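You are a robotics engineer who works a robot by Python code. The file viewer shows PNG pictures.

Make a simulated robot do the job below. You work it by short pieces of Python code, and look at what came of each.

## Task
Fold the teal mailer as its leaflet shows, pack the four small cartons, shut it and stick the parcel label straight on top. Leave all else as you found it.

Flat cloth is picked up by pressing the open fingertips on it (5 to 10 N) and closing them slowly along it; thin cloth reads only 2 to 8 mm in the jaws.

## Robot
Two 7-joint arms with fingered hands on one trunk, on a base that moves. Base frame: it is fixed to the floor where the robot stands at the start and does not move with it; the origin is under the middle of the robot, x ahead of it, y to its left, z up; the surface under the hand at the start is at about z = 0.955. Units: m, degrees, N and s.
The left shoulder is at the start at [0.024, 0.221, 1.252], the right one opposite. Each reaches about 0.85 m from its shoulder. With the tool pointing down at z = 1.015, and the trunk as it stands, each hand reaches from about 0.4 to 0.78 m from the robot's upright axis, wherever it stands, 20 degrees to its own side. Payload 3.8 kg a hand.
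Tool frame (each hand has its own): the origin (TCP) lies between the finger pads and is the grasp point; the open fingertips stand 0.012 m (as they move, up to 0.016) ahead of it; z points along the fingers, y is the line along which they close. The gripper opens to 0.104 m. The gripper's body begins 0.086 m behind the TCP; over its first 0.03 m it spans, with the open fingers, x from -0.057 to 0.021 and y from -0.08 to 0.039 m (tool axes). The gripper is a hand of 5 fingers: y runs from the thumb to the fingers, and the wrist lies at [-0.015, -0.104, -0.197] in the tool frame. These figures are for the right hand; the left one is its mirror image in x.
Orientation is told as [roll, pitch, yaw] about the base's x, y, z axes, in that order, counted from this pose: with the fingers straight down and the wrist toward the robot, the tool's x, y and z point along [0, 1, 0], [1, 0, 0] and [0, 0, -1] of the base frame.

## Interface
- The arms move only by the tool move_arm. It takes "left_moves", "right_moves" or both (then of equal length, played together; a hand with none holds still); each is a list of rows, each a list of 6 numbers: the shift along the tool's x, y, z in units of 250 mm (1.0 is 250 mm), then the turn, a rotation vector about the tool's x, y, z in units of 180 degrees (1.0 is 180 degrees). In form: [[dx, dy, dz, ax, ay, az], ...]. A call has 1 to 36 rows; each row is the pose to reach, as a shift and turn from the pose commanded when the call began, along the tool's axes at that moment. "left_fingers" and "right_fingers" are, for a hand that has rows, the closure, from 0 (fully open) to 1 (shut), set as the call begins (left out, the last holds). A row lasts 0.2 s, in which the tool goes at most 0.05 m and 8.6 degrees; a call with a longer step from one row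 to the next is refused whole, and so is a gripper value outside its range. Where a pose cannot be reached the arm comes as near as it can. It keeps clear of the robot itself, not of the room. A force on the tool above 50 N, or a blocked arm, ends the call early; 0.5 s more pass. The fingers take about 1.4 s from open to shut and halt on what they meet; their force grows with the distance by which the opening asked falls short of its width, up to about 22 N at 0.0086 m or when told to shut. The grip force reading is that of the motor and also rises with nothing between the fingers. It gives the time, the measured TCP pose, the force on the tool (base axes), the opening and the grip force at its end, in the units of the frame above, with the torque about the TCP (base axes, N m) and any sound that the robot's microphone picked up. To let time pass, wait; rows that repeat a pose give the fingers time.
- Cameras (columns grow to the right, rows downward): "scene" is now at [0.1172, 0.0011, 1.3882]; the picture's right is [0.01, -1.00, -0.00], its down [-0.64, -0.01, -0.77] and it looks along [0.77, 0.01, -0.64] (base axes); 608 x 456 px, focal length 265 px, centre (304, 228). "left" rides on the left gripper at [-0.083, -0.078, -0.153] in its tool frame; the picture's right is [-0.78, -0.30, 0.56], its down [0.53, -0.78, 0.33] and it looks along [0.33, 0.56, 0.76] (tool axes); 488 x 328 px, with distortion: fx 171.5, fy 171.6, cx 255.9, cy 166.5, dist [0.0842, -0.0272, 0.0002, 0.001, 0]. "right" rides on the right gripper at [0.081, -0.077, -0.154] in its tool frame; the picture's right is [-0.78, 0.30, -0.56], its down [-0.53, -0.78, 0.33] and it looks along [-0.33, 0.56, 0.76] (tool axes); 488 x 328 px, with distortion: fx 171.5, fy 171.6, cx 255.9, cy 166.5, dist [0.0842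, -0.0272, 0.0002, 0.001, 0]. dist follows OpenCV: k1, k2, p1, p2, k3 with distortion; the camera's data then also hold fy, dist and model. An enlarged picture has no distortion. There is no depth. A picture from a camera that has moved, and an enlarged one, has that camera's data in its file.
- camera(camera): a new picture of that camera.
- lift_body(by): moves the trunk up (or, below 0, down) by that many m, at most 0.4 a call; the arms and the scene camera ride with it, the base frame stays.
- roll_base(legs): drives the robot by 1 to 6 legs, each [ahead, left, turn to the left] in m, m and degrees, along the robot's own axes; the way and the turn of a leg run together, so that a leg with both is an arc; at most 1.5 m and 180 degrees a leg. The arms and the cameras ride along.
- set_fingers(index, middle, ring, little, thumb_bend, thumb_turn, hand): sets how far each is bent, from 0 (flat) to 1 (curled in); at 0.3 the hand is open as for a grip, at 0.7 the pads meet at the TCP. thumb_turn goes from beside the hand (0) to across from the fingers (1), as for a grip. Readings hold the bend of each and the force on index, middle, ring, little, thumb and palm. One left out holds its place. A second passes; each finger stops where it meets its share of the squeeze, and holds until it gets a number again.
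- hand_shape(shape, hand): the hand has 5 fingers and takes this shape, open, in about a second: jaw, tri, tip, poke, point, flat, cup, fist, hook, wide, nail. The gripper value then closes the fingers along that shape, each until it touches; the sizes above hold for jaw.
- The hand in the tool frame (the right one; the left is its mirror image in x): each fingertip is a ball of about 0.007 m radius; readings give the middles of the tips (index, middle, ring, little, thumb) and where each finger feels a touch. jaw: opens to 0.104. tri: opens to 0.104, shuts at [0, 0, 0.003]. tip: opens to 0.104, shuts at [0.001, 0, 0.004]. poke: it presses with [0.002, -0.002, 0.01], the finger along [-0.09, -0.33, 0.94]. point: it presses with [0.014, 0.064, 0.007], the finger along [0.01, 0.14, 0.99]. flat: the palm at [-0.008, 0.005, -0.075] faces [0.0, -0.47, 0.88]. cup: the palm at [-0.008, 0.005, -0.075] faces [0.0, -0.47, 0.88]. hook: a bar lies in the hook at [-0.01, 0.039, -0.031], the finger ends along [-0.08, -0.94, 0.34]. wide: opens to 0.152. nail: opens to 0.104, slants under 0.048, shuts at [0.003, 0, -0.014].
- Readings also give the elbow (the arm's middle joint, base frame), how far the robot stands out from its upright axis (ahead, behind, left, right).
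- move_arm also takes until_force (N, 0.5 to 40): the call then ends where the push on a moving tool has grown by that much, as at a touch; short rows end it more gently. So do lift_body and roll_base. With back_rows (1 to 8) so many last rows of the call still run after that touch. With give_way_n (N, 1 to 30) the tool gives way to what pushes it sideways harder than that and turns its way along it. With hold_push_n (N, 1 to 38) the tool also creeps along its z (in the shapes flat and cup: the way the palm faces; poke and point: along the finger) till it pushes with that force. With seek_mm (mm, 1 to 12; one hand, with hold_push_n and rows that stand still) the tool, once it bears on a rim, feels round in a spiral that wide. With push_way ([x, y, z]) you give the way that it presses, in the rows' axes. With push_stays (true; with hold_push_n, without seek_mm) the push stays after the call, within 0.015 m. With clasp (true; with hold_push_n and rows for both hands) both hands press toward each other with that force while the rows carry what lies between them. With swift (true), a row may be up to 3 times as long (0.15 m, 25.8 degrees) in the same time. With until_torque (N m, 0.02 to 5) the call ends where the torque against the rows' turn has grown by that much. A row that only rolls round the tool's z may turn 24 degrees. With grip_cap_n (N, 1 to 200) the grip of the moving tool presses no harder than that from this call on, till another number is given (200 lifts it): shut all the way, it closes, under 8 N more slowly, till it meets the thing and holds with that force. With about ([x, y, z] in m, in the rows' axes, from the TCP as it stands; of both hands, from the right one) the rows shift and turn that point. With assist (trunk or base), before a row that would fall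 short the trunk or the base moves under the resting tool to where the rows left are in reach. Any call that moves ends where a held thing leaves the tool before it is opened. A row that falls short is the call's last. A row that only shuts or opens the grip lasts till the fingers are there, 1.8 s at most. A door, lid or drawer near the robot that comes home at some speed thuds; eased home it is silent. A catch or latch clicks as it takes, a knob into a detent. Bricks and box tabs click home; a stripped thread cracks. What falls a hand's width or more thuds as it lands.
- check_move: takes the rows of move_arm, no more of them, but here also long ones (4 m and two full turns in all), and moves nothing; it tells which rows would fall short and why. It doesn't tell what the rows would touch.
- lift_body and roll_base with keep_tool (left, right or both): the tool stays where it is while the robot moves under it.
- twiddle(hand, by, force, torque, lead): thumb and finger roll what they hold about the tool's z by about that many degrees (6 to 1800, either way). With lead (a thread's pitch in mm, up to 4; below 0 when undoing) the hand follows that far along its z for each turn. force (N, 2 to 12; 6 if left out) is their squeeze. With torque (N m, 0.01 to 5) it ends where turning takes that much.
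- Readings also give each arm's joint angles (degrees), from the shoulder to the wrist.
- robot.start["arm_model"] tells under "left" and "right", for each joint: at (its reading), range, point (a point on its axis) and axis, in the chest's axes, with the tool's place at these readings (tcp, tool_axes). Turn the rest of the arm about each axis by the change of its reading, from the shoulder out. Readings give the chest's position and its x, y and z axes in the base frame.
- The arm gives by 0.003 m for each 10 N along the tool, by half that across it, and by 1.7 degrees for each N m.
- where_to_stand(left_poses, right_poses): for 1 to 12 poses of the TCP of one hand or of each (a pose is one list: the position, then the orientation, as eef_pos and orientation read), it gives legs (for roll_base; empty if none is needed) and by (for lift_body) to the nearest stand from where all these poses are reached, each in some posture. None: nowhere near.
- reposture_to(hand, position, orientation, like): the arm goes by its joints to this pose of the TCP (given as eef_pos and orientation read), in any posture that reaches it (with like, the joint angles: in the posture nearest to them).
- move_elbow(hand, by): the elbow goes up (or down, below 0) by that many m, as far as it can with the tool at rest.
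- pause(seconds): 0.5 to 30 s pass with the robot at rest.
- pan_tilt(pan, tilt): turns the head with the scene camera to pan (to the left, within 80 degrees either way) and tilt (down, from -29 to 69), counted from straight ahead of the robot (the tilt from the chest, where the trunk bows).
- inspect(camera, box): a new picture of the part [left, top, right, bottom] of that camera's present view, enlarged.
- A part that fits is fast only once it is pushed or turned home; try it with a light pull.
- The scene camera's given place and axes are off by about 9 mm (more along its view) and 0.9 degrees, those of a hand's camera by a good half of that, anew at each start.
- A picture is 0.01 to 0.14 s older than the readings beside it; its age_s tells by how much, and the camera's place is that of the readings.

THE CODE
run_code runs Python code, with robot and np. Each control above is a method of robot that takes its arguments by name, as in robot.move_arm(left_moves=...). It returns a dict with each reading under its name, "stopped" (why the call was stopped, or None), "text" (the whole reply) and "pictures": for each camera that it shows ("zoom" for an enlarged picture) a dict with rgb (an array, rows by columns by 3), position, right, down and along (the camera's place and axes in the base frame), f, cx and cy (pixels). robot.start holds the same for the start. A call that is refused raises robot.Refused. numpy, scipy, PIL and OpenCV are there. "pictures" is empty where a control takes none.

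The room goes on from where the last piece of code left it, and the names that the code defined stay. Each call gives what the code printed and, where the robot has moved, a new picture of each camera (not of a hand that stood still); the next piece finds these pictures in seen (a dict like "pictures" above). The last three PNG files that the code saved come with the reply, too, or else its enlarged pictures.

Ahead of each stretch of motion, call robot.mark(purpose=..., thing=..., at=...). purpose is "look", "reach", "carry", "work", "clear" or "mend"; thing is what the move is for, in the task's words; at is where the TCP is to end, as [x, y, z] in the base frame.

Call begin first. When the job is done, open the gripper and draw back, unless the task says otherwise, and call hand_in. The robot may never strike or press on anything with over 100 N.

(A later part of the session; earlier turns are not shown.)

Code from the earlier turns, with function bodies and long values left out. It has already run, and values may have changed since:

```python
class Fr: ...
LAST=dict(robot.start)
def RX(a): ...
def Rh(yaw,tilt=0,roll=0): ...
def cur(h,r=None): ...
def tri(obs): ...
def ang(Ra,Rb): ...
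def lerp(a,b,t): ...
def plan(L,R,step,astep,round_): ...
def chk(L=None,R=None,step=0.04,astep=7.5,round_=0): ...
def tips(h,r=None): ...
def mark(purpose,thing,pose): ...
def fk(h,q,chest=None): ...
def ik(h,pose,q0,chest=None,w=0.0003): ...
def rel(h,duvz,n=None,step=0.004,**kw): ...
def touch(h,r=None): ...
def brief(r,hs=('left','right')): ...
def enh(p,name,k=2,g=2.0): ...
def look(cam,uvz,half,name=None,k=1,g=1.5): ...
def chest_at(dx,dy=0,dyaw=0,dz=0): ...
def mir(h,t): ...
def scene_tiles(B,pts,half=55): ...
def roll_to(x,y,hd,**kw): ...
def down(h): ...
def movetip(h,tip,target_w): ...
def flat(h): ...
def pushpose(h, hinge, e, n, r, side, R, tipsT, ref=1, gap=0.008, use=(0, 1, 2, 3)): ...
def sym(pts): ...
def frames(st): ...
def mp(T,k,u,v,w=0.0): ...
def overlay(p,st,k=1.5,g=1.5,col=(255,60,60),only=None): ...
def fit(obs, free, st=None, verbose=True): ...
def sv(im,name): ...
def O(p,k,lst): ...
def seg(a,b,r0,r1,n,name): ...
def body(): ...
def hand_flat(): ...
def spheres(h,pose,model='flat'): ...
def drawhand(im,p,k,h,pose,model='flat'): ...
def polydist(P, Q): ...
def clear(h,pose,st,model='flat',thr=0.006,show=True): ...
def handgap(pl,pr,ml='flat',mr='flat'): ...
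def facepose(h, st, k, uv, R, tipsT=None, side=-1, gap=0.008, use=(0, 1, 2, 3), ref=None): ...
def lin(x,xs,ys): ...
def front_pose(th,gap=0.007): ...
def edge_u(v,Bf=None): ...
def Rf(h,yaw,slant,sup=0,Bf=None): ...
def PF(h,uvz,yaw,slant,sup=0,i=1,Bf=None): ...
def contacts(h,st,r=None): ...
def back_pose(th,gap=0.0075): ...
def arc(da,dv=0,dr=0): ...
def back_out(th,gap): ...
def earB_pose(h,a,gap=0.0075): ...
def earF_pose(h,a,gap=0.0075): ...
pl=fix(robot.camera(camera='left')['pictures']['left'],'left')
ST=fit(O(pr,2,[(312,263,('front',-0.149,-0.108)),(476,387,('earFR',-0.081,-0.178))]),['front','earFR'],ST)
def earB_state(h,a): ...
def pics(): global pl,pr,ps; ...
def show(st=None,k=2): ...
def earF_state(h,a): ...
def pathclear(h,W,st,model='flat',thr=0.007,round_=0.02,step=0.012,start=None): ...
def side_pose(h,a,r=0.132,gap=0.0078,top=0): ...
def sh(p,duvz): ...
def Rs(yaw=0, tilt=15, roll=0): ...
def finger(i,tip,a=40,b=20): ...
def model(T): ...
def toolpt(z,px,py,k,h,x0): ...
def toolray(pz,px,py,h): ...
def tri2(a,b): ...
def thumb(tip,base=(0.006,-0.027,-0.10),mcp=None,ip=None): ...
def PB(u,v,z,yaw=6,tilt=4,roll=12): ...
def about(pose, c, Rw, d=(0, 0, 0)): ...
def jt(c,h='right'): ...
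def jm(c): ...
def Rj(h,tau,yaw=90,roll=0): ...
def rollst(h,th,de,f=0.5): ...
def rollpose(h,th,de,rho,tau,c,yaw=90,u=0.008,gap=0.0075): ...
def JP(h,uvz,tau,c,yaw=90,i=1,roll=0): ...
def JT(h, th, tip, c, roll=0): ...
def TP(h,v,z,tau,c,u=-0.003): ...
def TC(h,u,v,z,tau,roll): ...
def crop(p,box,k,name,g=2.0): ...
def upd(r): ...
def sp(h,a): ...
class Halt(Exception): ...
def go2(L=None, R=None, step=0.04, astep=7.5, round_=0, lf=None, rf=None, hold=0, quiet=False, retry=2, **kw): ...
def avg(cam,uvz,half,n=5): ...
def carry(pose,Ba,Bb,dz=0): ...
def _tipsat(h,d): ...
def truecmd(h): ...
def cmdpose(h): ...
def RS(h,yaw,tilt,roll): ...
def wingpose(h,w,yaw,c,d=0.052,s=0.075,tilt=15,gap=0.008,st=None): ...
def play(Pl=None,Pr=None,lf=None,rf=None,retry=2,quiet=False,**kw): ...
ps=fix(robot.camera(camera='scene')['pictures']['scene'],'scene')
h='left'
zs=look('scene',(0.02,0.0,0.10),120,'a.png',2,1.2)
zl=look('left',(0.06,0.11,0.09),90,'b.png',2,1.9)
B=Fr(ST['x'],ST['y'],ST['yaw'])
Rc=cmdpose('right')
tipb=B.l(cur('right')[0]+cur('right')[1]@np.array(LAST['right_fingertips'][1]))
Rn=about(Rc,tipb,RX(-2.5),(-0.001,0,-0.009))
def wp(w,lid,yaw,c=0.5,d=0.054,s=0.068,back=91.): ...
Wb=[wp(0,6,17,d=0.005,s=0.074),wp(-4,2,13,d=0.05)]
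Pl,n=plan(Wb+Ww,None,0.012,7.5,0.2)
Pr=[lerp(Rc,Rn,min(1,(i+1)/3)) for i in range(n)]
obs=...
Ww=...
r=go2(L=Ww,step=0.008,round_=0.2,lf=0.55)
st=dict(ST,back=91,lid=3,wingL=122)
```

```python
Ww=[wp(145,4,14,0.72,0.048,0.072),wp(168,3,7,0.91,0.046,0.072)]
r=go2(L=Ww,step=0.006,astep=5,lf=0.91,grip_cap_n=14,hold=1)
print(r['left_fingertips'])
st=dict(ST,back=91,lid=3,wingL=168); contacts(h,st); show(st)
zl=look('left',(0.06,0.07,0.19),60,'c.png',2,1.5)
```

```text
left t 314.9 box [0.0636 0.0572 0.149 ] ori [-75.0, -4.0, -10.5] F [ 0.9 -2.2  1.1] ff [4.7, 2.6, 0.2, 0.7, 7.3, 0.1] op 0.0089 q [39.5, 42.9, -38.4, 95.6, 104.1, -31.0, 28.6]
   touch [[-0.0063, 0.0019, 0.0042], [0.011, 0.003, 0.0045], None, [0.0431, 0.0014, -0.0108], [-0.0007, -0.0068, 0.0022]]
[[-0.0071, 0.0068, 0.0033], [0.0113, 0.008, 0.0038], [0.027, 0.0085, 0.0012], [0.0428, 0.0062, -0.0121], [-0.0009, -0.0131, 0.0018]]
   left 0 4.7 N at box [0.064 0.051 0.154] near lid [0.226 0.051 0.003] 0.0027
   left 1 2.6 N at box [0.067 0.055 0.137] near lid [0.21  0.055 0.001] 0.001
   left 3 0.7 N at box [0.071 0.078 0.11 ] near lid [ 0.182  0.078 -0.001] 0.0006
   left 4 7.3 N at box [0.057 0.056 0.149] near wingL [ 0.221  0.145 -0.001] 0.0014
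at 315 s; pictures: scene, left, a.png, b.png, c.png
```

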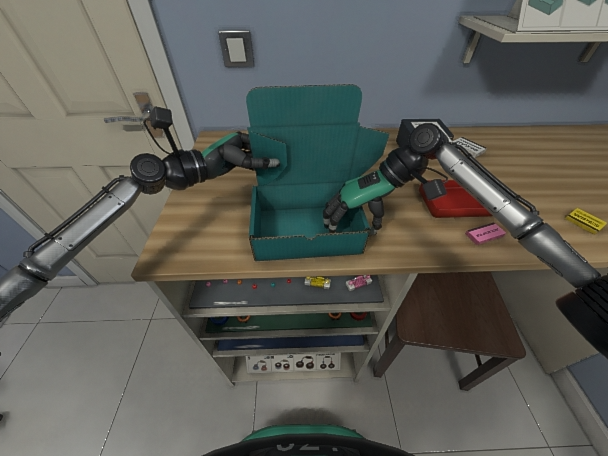

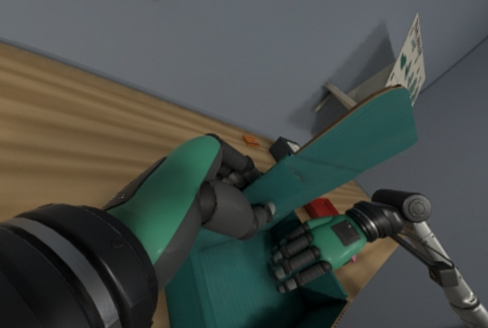

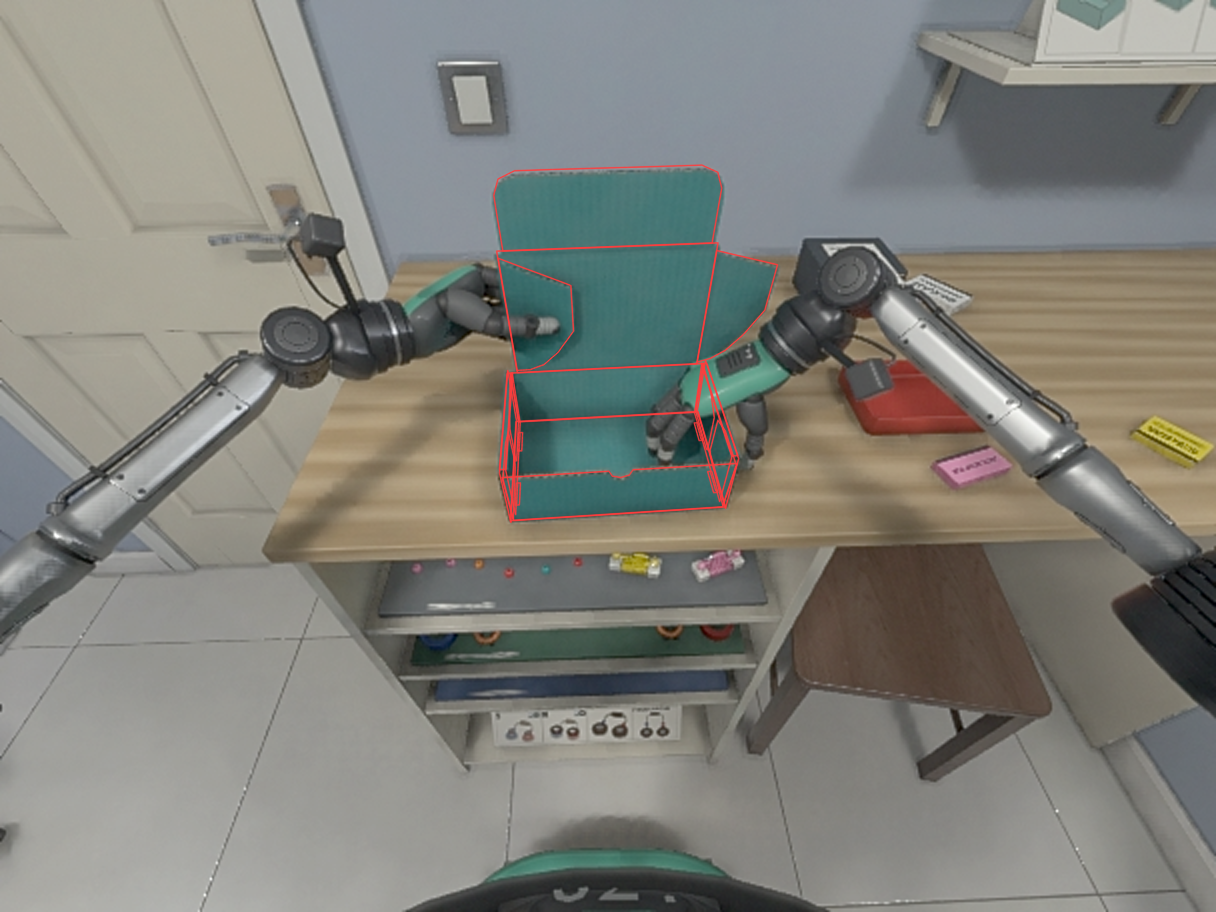

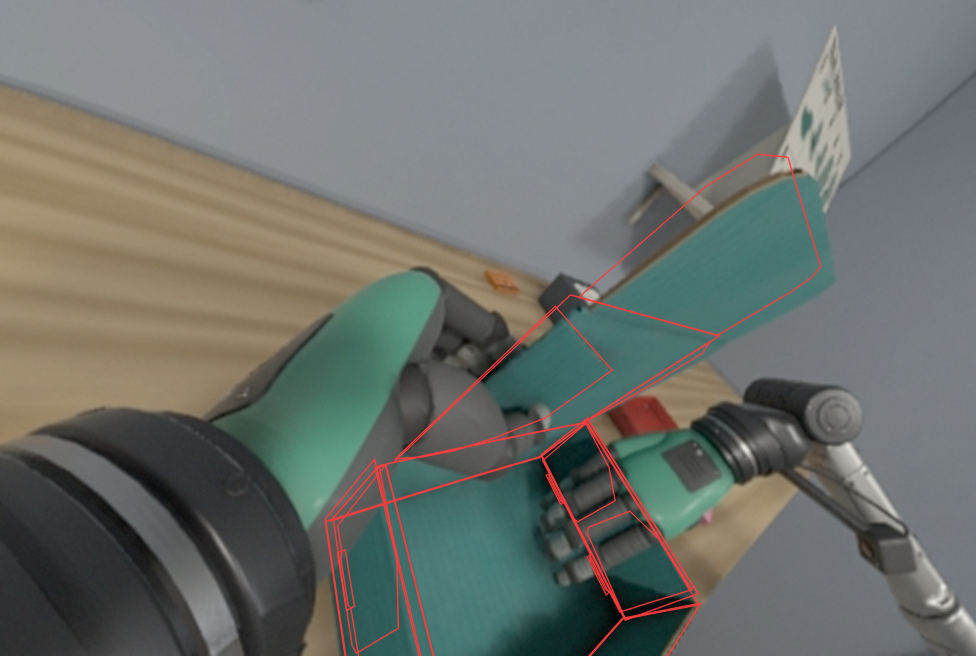

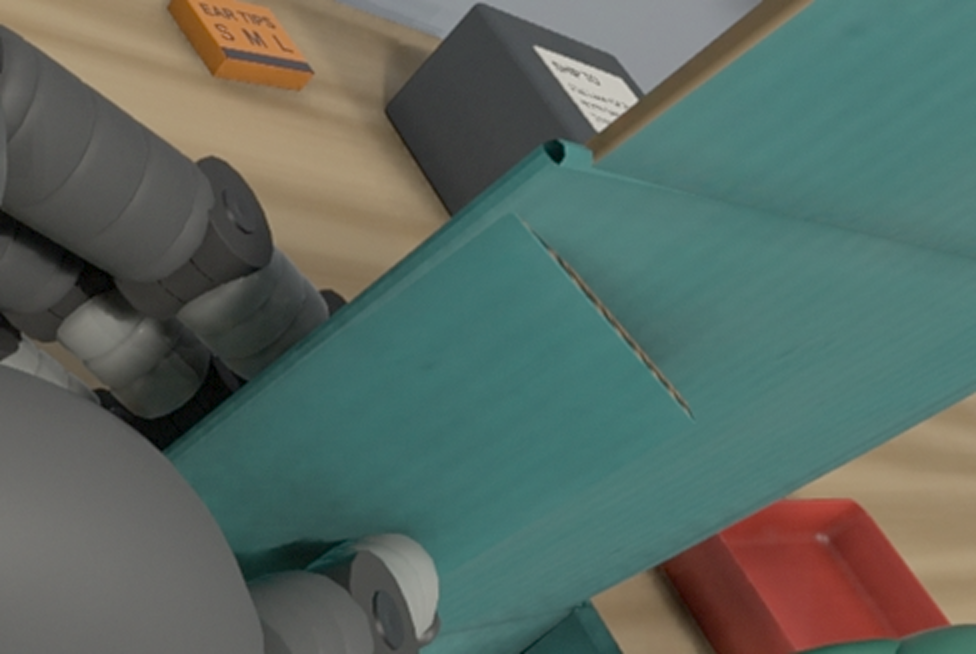

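```python
def RT(h,tau,yaw=0,roll=0): return B.R@Rh(yaw,tau,roll)
def tuckpose(h,t,tau,v=0.005,rho=0.05,st=None,lid=None):
    st=dict(st or ST,tuck=t)
    if lid is not None: st['lid']=lid
    R=RT(h,tau); X=mp(frames(st),'tuck',0.2925+rho,v,0)
    return (X-R@np.array([0,0,0.003]),R),st
ST.update(back=89.,lid=2.,tuck=0.,wingL=88.)
T0,_=tuckpose(h,0,0); print(B.l(T0[0]).round(3))
Wr=[wp(140,3,12,0.4,0.05,0.072),wp(110,3,16,0.3,0.052,0.072)]
Wr=[(B.w((0.062,0.072,0.150)),RS(h,10,15,-3)),(B.w((0.062,0.10,0.152)),RS(h,10,15,-3)),(B.w((0.068,0.138,0.175)),RS(h,6,22,-1)),(B.w((0.074,0.128,0.245)),RS(h,2,45,0)),(B.w((0.074,0.07,0.278)),RS(h,0,75,0)),T0]
print(ang(RS(h,0,90,0),T0[1]))
pathclear(h,Wr[2:],ST,jm(0.3),thr=0.008,round_=0.25,start=Wr[1])
TS=[(3,18),(8,35),(30,50),(60,63),(85,76),(102,86)]
for t,tau in TS:
    q,s_=tuckpose(h,t,tau,st=dict(ST,back=90.)); print(t,B.l(q[0]).round(3),handgap(q,cur('right'),jm(1),jm(0.3)),end=''); clear(h,q,s_,jm(0.97),thr=0.015)
chk(L=Wr+[tuckpose(h,t,tau)[0] for t,tau in TS],round_=0.1)
```

```text
[0.072 0.005 0.274]
1.2722218725854064e-14
0 [0.064 0.11  0.158] {'wingL/thumb': 4}
3 [0.063 0.005 0.273] (0.165, 'cam', 'wrist')    tuck/index 1 [0.343, -0.001, -0.009] tuck/ring 1 [0.348, 0.032, -0.009] tuck/thumb 0 [0.34, 0.005, 0.009] tuck/little 0 [0.36, 0.047, -0.008] tuck/middle 1 [0.343, 0.016, -0.009]
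8 [0.058 0.005 0.272] (0.146, 'cam', 'wrist')    tuck/index 0 [0.345, -0.001, -0.008] tuck/ring -1 [0.349, 0.032, -0.007] tuck/thumb -1 [0.338, 0.005, 0.009] tuck/little -4 [0.361, 0.047, -0.004] tuck/middle 0 [0.345, 0.016, -0.008]
30 [0.04  0.005 0.265] (0.12, 'cam', 'cam')    tuck/index 0 [0.344, -0.001, -0.008] tuck/ring 0 [0.348, 0.032, -0.008] tuck/thumb 0 [0.34, 0.005, 0.009] tuck/little -2 [0.36, 0.047, -0.006] tuck/middle 0 [0.344, 0.016, -0.008]
60 [0.022 0.005 0.245] (0.093, 'cam', 'cam')    tuck/index 1 [0.342, -0.001, -0.009] tuck/ring 2  tuck/thumb 0 [0.342, 0.005, 0.01] tuck/little 3  tuck/middle 1 [0.342, 0.016, -0.009]
85 [0.016 0.005 0.224] (0.073, 'cam', 'cam')    tuck/index 0 [0.34, -0.001, -0.008] tuck/ring 2  tuck/thumb -1 [0.36, 0.004, 0.009] tuck/little 6  tuck/middle 0 [0.34, 0.016, -0.008]
102 [0.017 0.005 0.209] (0.071, 'cam', 'cam')    tuck/index 0 [0.339, -0.001, -0.008] tuck/ring 2  tuck/thumb -3 [0.361, 0.004, 0.007] tuck/little 8  tuck/middle 0 [0.339, 0.016, -0.008]
23 rows: every row is in reach
left fingertips at the last pose, as now bent (base frame): [[0.465, 0.135, 1.169], [0.467, 0.152, 1.17], [0.463, 0.169, 1.171], [0.452, 0.185, 1.169], [0.463, 0.141, 1.149]]
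at 315 s; pictures: scene
```

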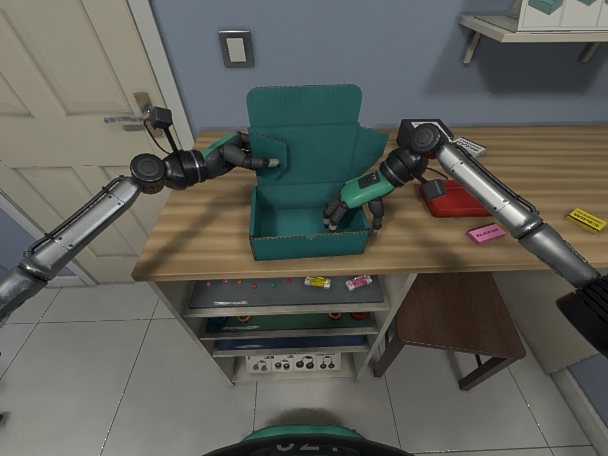

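```python
mark('reach','tuck flap of the lid',T0)
r=go2(L=Wr,step=0.02,round_=0.25,lf=0.3)
show(); zs=look('scene',(0.02,0.0,0.15),130,'c.png',2,1.2)
```

```text
left t 319.2 box [0.0723 0.006  0.2715] ori [0.0, 0.0, -2.3] F [ 0.1 -0.7  0.4] ff [0.0, 0.1, 0.1, 0.0, 0.0, 0.1] op 0.0726 q [98.8, 14.8, -69.7, 77.7, 57.4, -96.0, 59.7]
at 319 s; pictures: scene, left, a.png, b.png, c.png
```

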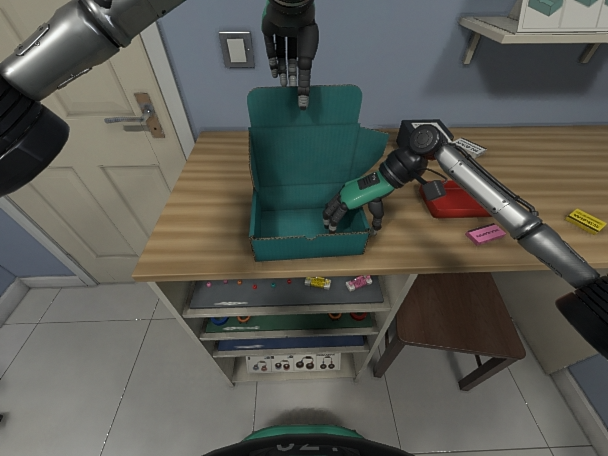

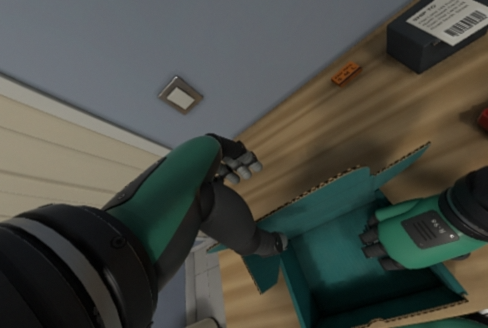

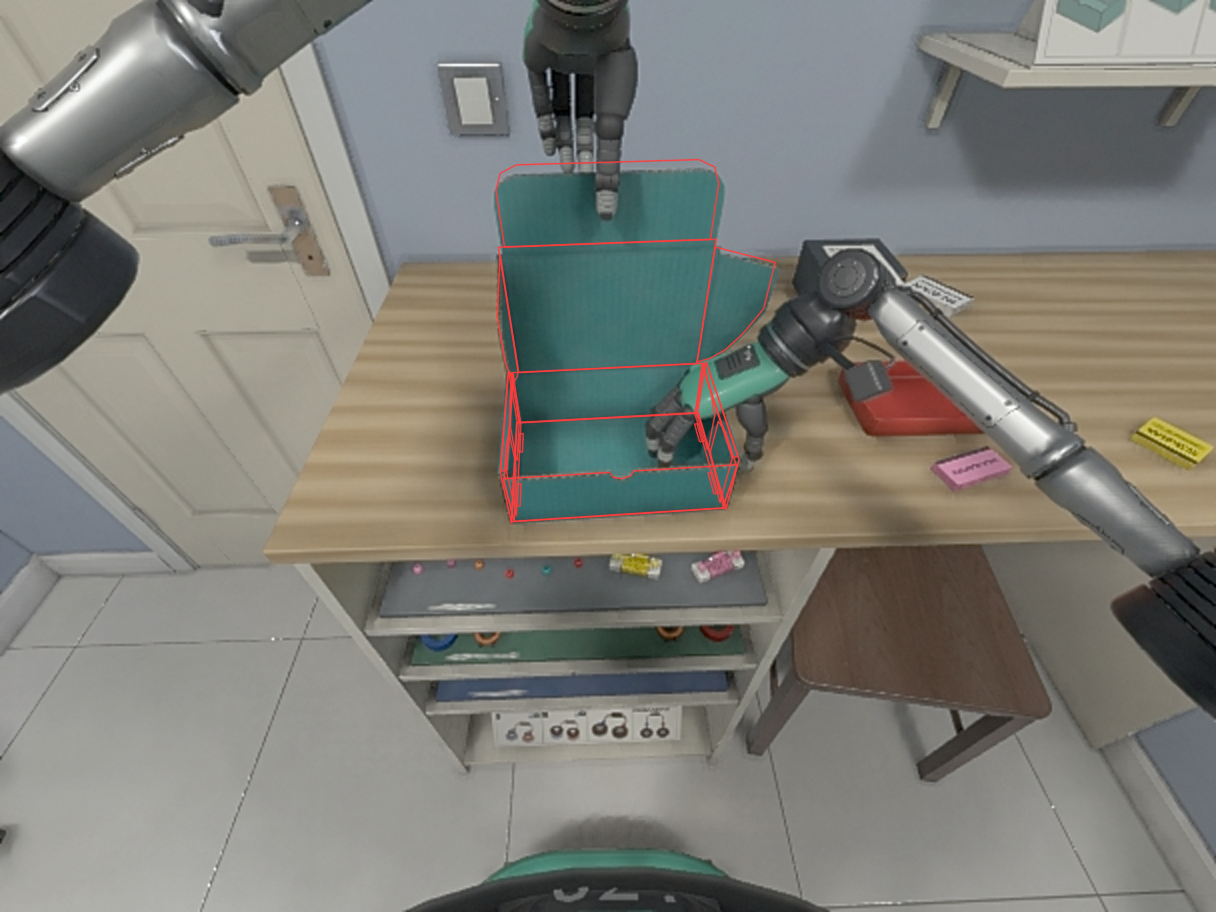

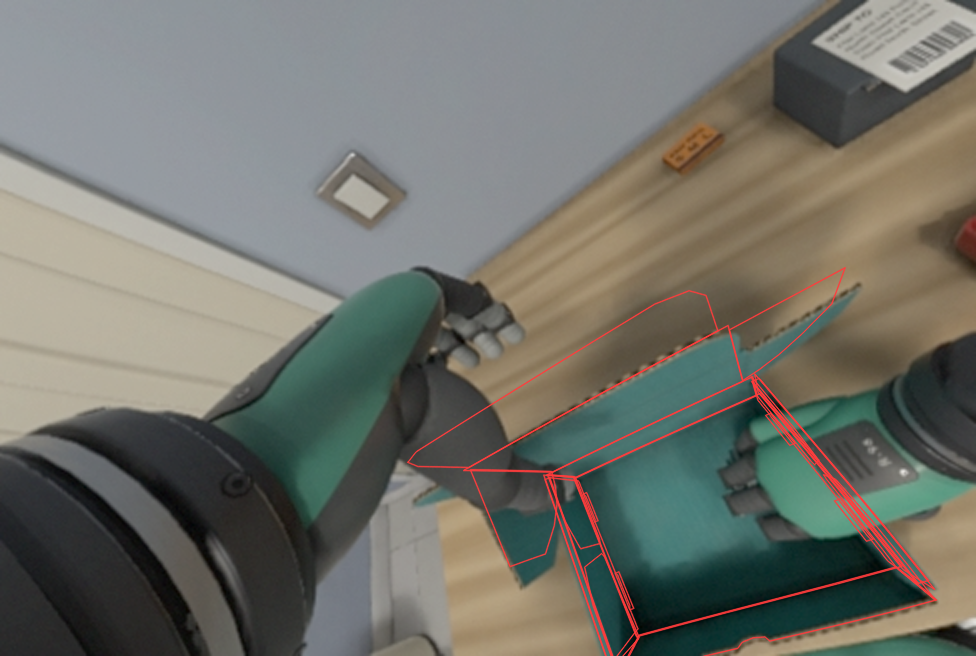

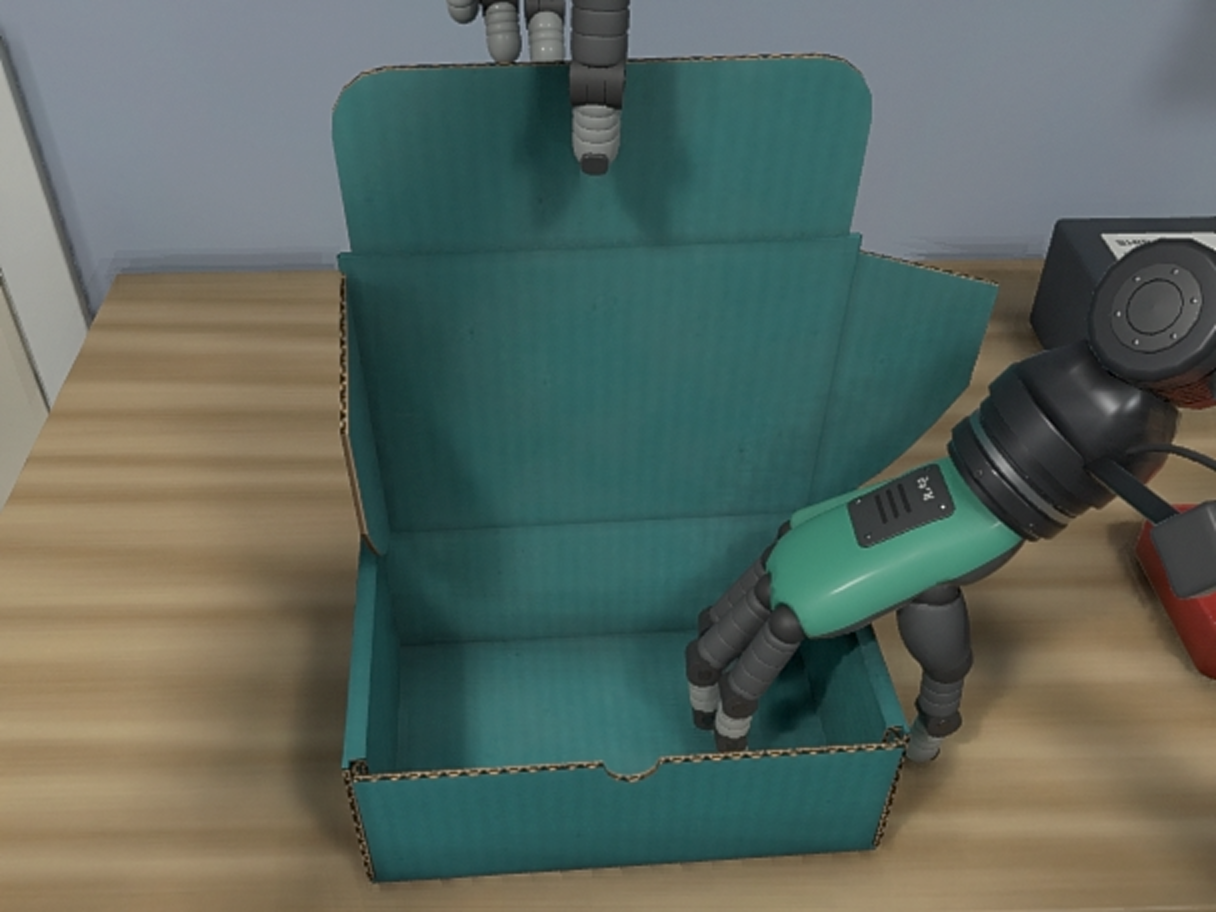

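```python
obs=O(zs,2,[(355,776,('front',-0.149,0.108)),(903,744,('front',-0.149,-0.108)),(632,777,('front',-0.138,0)),(372,879,('sideL',-0.0755,0.112)),(346,770,('sideL',-0.0755,0.187)),
 (875,846,('sideR',-0.0755,-0.112)),(420,531,('back',0.1485,0.1),('back',0.1485,-0.1)),(760,515,('back',0.1485,0.1),('back',0.1485,-0.1)),
 (339,254,('lid',0.2925,0.1)),(861,234,('lid',0.2925,-0.1)),(344,430,('wingL',0.263,0.1655)),(997,285,('wingR',0.263,-0.1655)),(700,58,('tuck',0.361,0.075),('tuck',0.361,-0.075))])
obs+=O(pl,2,[(524,586,('wingL',0.263,0.1655)),(860,285,('wingR',0.263,-0.1655)),(650,368,('tuck',0.361,0.075),('tuck',0.361,-0.075))])
ST.update(fit(obs,['x','y','yaw','front','back','lid','tuck','wingL','wingR']))
B=Fr(ST['x'],ST['y'],ST['yaw'])
def lookw(cam,X,half,name=None,k=2,g=1.2): return look(cam,B.l(X),half,name,k,g)
V={}
V['disp1']=lookw('left',(0.75,-0.26,1.0),70,'a.png')
V['or1']=lookw('left',(0.81,-0.11,0.965),41,'b.png')
```

```text
{'x': 0.4401, 'y': 0.1367, 'yaw': -2.2, 'front': 84.9, 'back': 91.9, 'lid': 3.7, 'tuck': 2.3, 'wingL': 90.5, 'wingR': -6.6} res mm [0.7 0.6 0.6 0.8 1.2 0.5 0.5 0.3 0.9 1.1 0.6 0.2 1.4 0.8 1.6 0.7]
at 319 s; pictures: a.png, b.png
```

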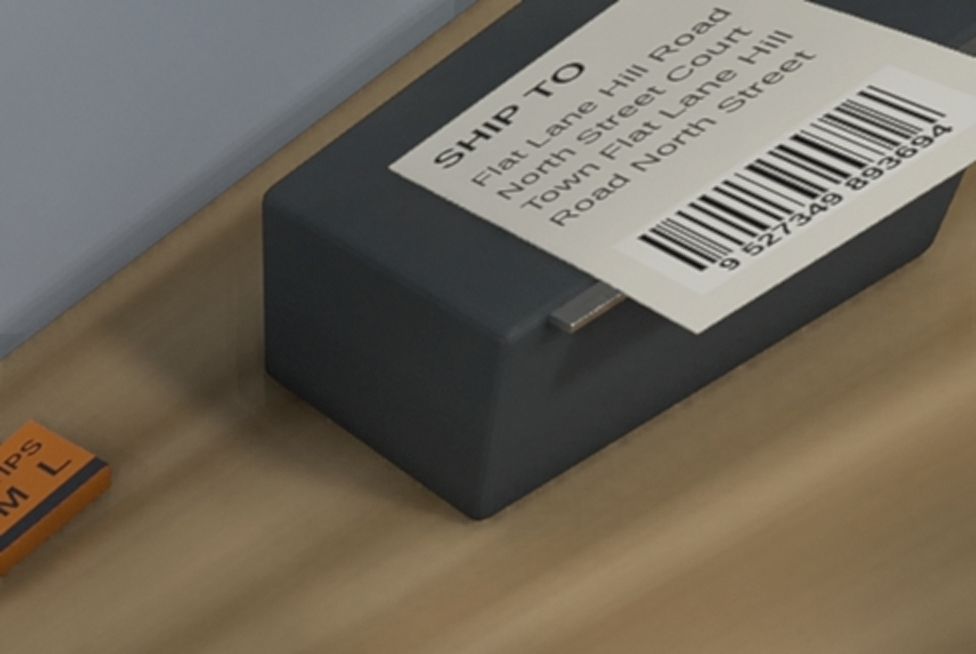

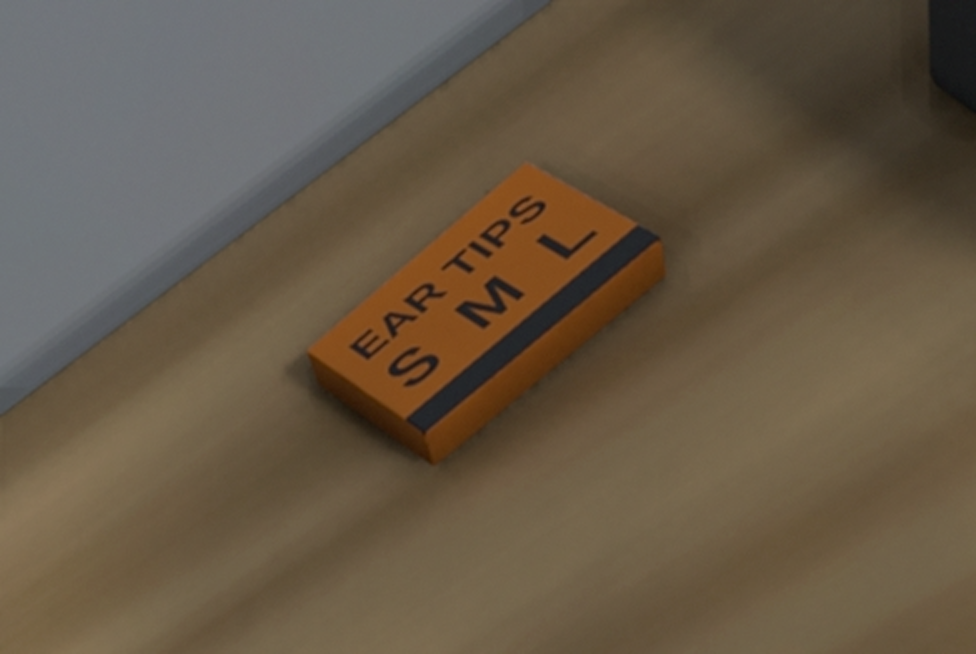

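```python
q0,_=tuckpose(h,2,6,rho=0.052)
print(B.l(q0[0]).round(3))
mark('work','tuck flap of the lid',tuckpose(h,100,95,rho=0.052)[0])
r=go2(L=[q0],step=0.006,lf=1.0,grip_cap_n=20,hold=1)
TS=[(5,19),(12,34),(30,50),(50,63)]
r=go2(L=[tuckpose(h,t,tau,rho=0.052)[0] for t,tau in TS],step=0.006,astep=6)
brief(r,['right']); print(r['left_moment'])
st=dict(ST,tuck=50); contacts(h,st); show(st)
```

```text
[0.05  0.005 0.274]
left t 320.6 box [0.0509 0.004  0.2737] ori [-0.2, -6.1, -2.3] F [ 0.8 -0.4  0.1] ff [0.0, 0.1, 0.1, 0.0, 0.1, 0.1] op 0.0388 q [97.9, 18.5, -70.3, 89.1, 53.3, -96.9, 66.0]
left t 323.6 box [0.008  0.0061 0.2569] ori [1.6, -62.9, -3.8] F [-2.3  3.2  9.1] ff [9.9, 3.7, 6.8, 2.2, 18.9, 0.1] op 0.0007 q [95.2, 25.6, -100.5, 123.1, -11.2, -102.6, 96.6]
   touch [[-0.0093, -0.0024, 0.0016], [0.0111, -0.0023, 0.0006], [0.0276, -0.0018, 0.0001], [0.0417, 0.0016, -0.014], [0.0, -0.0046, 0.0027]]
right t 323.6 box [-0.0197 -0.0967  0.0147] ori [2.6, -0.8, 83.9] F [-1.7 -0.2 25.5] ff [0.0, 25.6, 0.0, 0.0, 0.0, 0.0] op 0.074 q [51.5, 34.3, -44.3, 84.6, 87.4, -83.9, -55.0]
   touch [None, [-0.0157, 0.0444, 0.011], None, None, None]
[0.3, 0.08, -0.07]
   left 0 9.9 N at box [ 0.008 -0.003  0.254] near tuck [ 0.352 -0.003 -0.001] 0.0006
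   left 1 3.7 N at box [0.008 0.017 0.255] near tuck [ 0.353  0.017 -0.001] 0.0009
   left 2 6.8 N at box [0.007 0.034 0.256] near tuck [ 0.354  0.034 -0.002] 0.0015
   left 3 2.2 N at box [-0.004  0.048  0.265] near tuck [ 0.368  0.048 -0.003] 0.0078
   left 4 18.9 N at box [0.008 0.006 0.252] near tuck [0.351 0.006 0.001] 0.0013
at 324 s; pictures: scene, left, a.png, b.png, c.png
```

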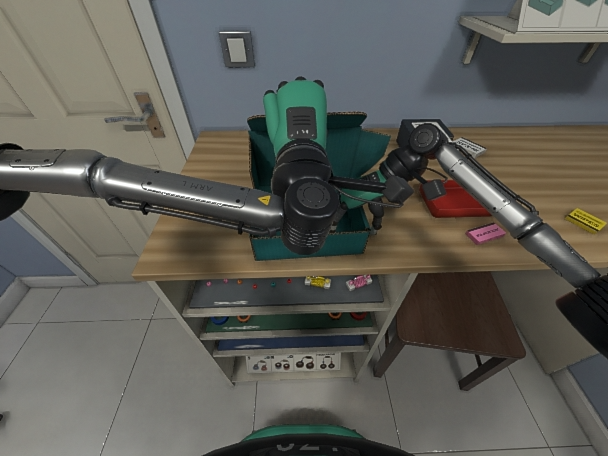

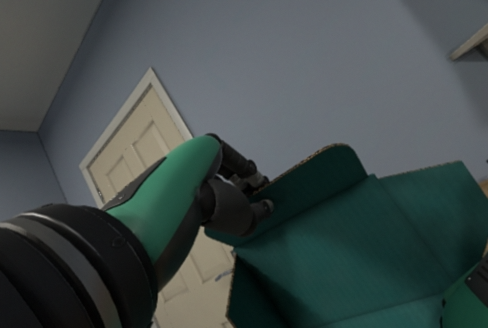

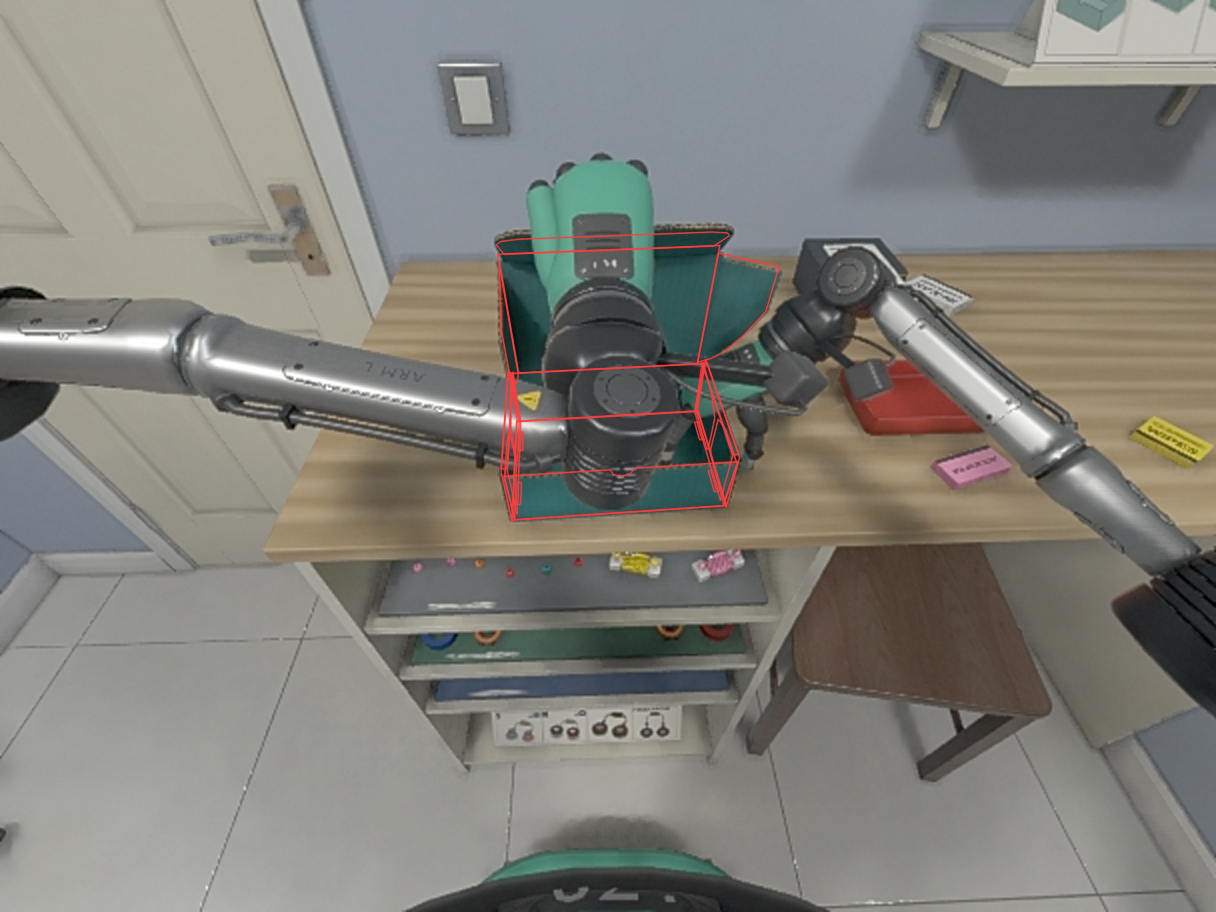

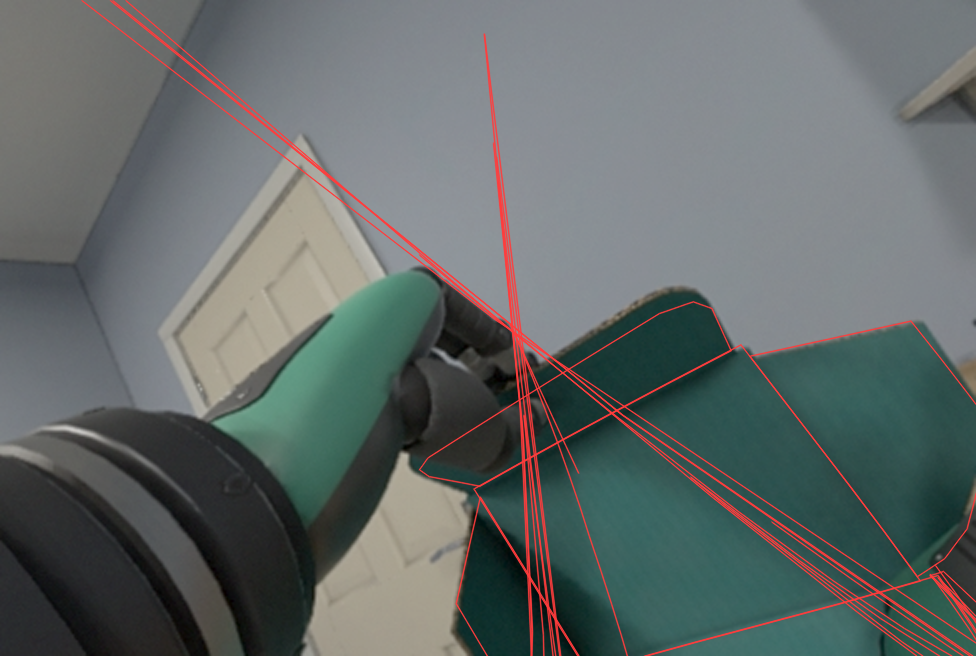

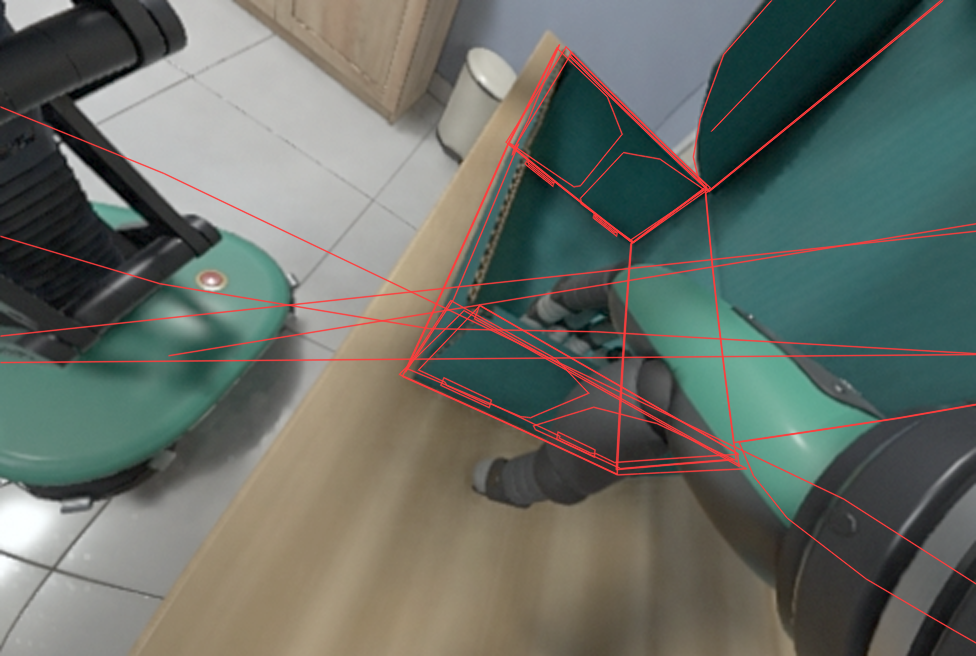

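```python
TS=[(70,74),(88,84),(108,95)]
W=[tuckpose(h,t,tau,rho=0.055)[0] for t,tau in TS]
chk(L=W,step=0.01)
r=go2(L=W,step=0.008,astep=6)
brief(r,['right']); print(r['left_moment'])
st=dict(ST,tuck=102); contacts(h,st); show(st)
```

```text
6 rows: every row is in reach
left fingertips at the last pose, as now bent (base frame): [[0.446, 0.133, 1.155], [0.447, 0.152, 1.156], [0.446, 0.169, 1.156], [0.433, 0.184, 1.159], [0.447, 0.141, 1.143]]
left t 325.7 box [0.003  0.0057 0.2005] ori [179.4, -84.0, 178.5] F [-2.8  3.4  9.1] ff [13.0, 8.4, 6.8, 0.1, 19.6, 0.0] op 0.0 q [75.8, 20.4, -111.4, 103.3, -63.0, -107.8, 103.1]
   touch [[-0.0075, -0.0013, 0.0059], [0.0152, 0.0002, 0.0085], [0.0278, -0.0034, 0.0033], None, [-0.0005, -0.0079, -0.0028]]
right t 325.7 box [-0.0192 -0.0967  0.0148] ori [2.4, -0.8, 83.7] F [-0.9  0.7 25.5] ff [0.0, 24.7, 0.1, 0.1, 0.0, 0.0] op 0.074 q [51.6, 34.3, -44.2, 84.6, 87.3, -83.9, -54.9]
   touch [None, [-0.0159, 0.0425, 0.0129], None, None, None]
[0.21, -0.25, 0.12]
   left 0 13.0 N at box [ 0.009 -0.002  0.2  ] near tuck [ 0.344 -0.002  0.005] 0.0045
   left 1 8.4 N at box [0.011 0.021 0.202] near tuck [0.341 0.021 0.004] 0.0036
   left 2 6.8 N at box [0.007 0.033 0.197] near tuck [0.347 0.033 0.006] 0.006
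   left 4 19.6 N at box [0.001 0.005 0.192] near tuck [0.354 0.005 0.009] 0.0092
at 326 s; pictures: scene, left, a.png, b.png, c.png
```

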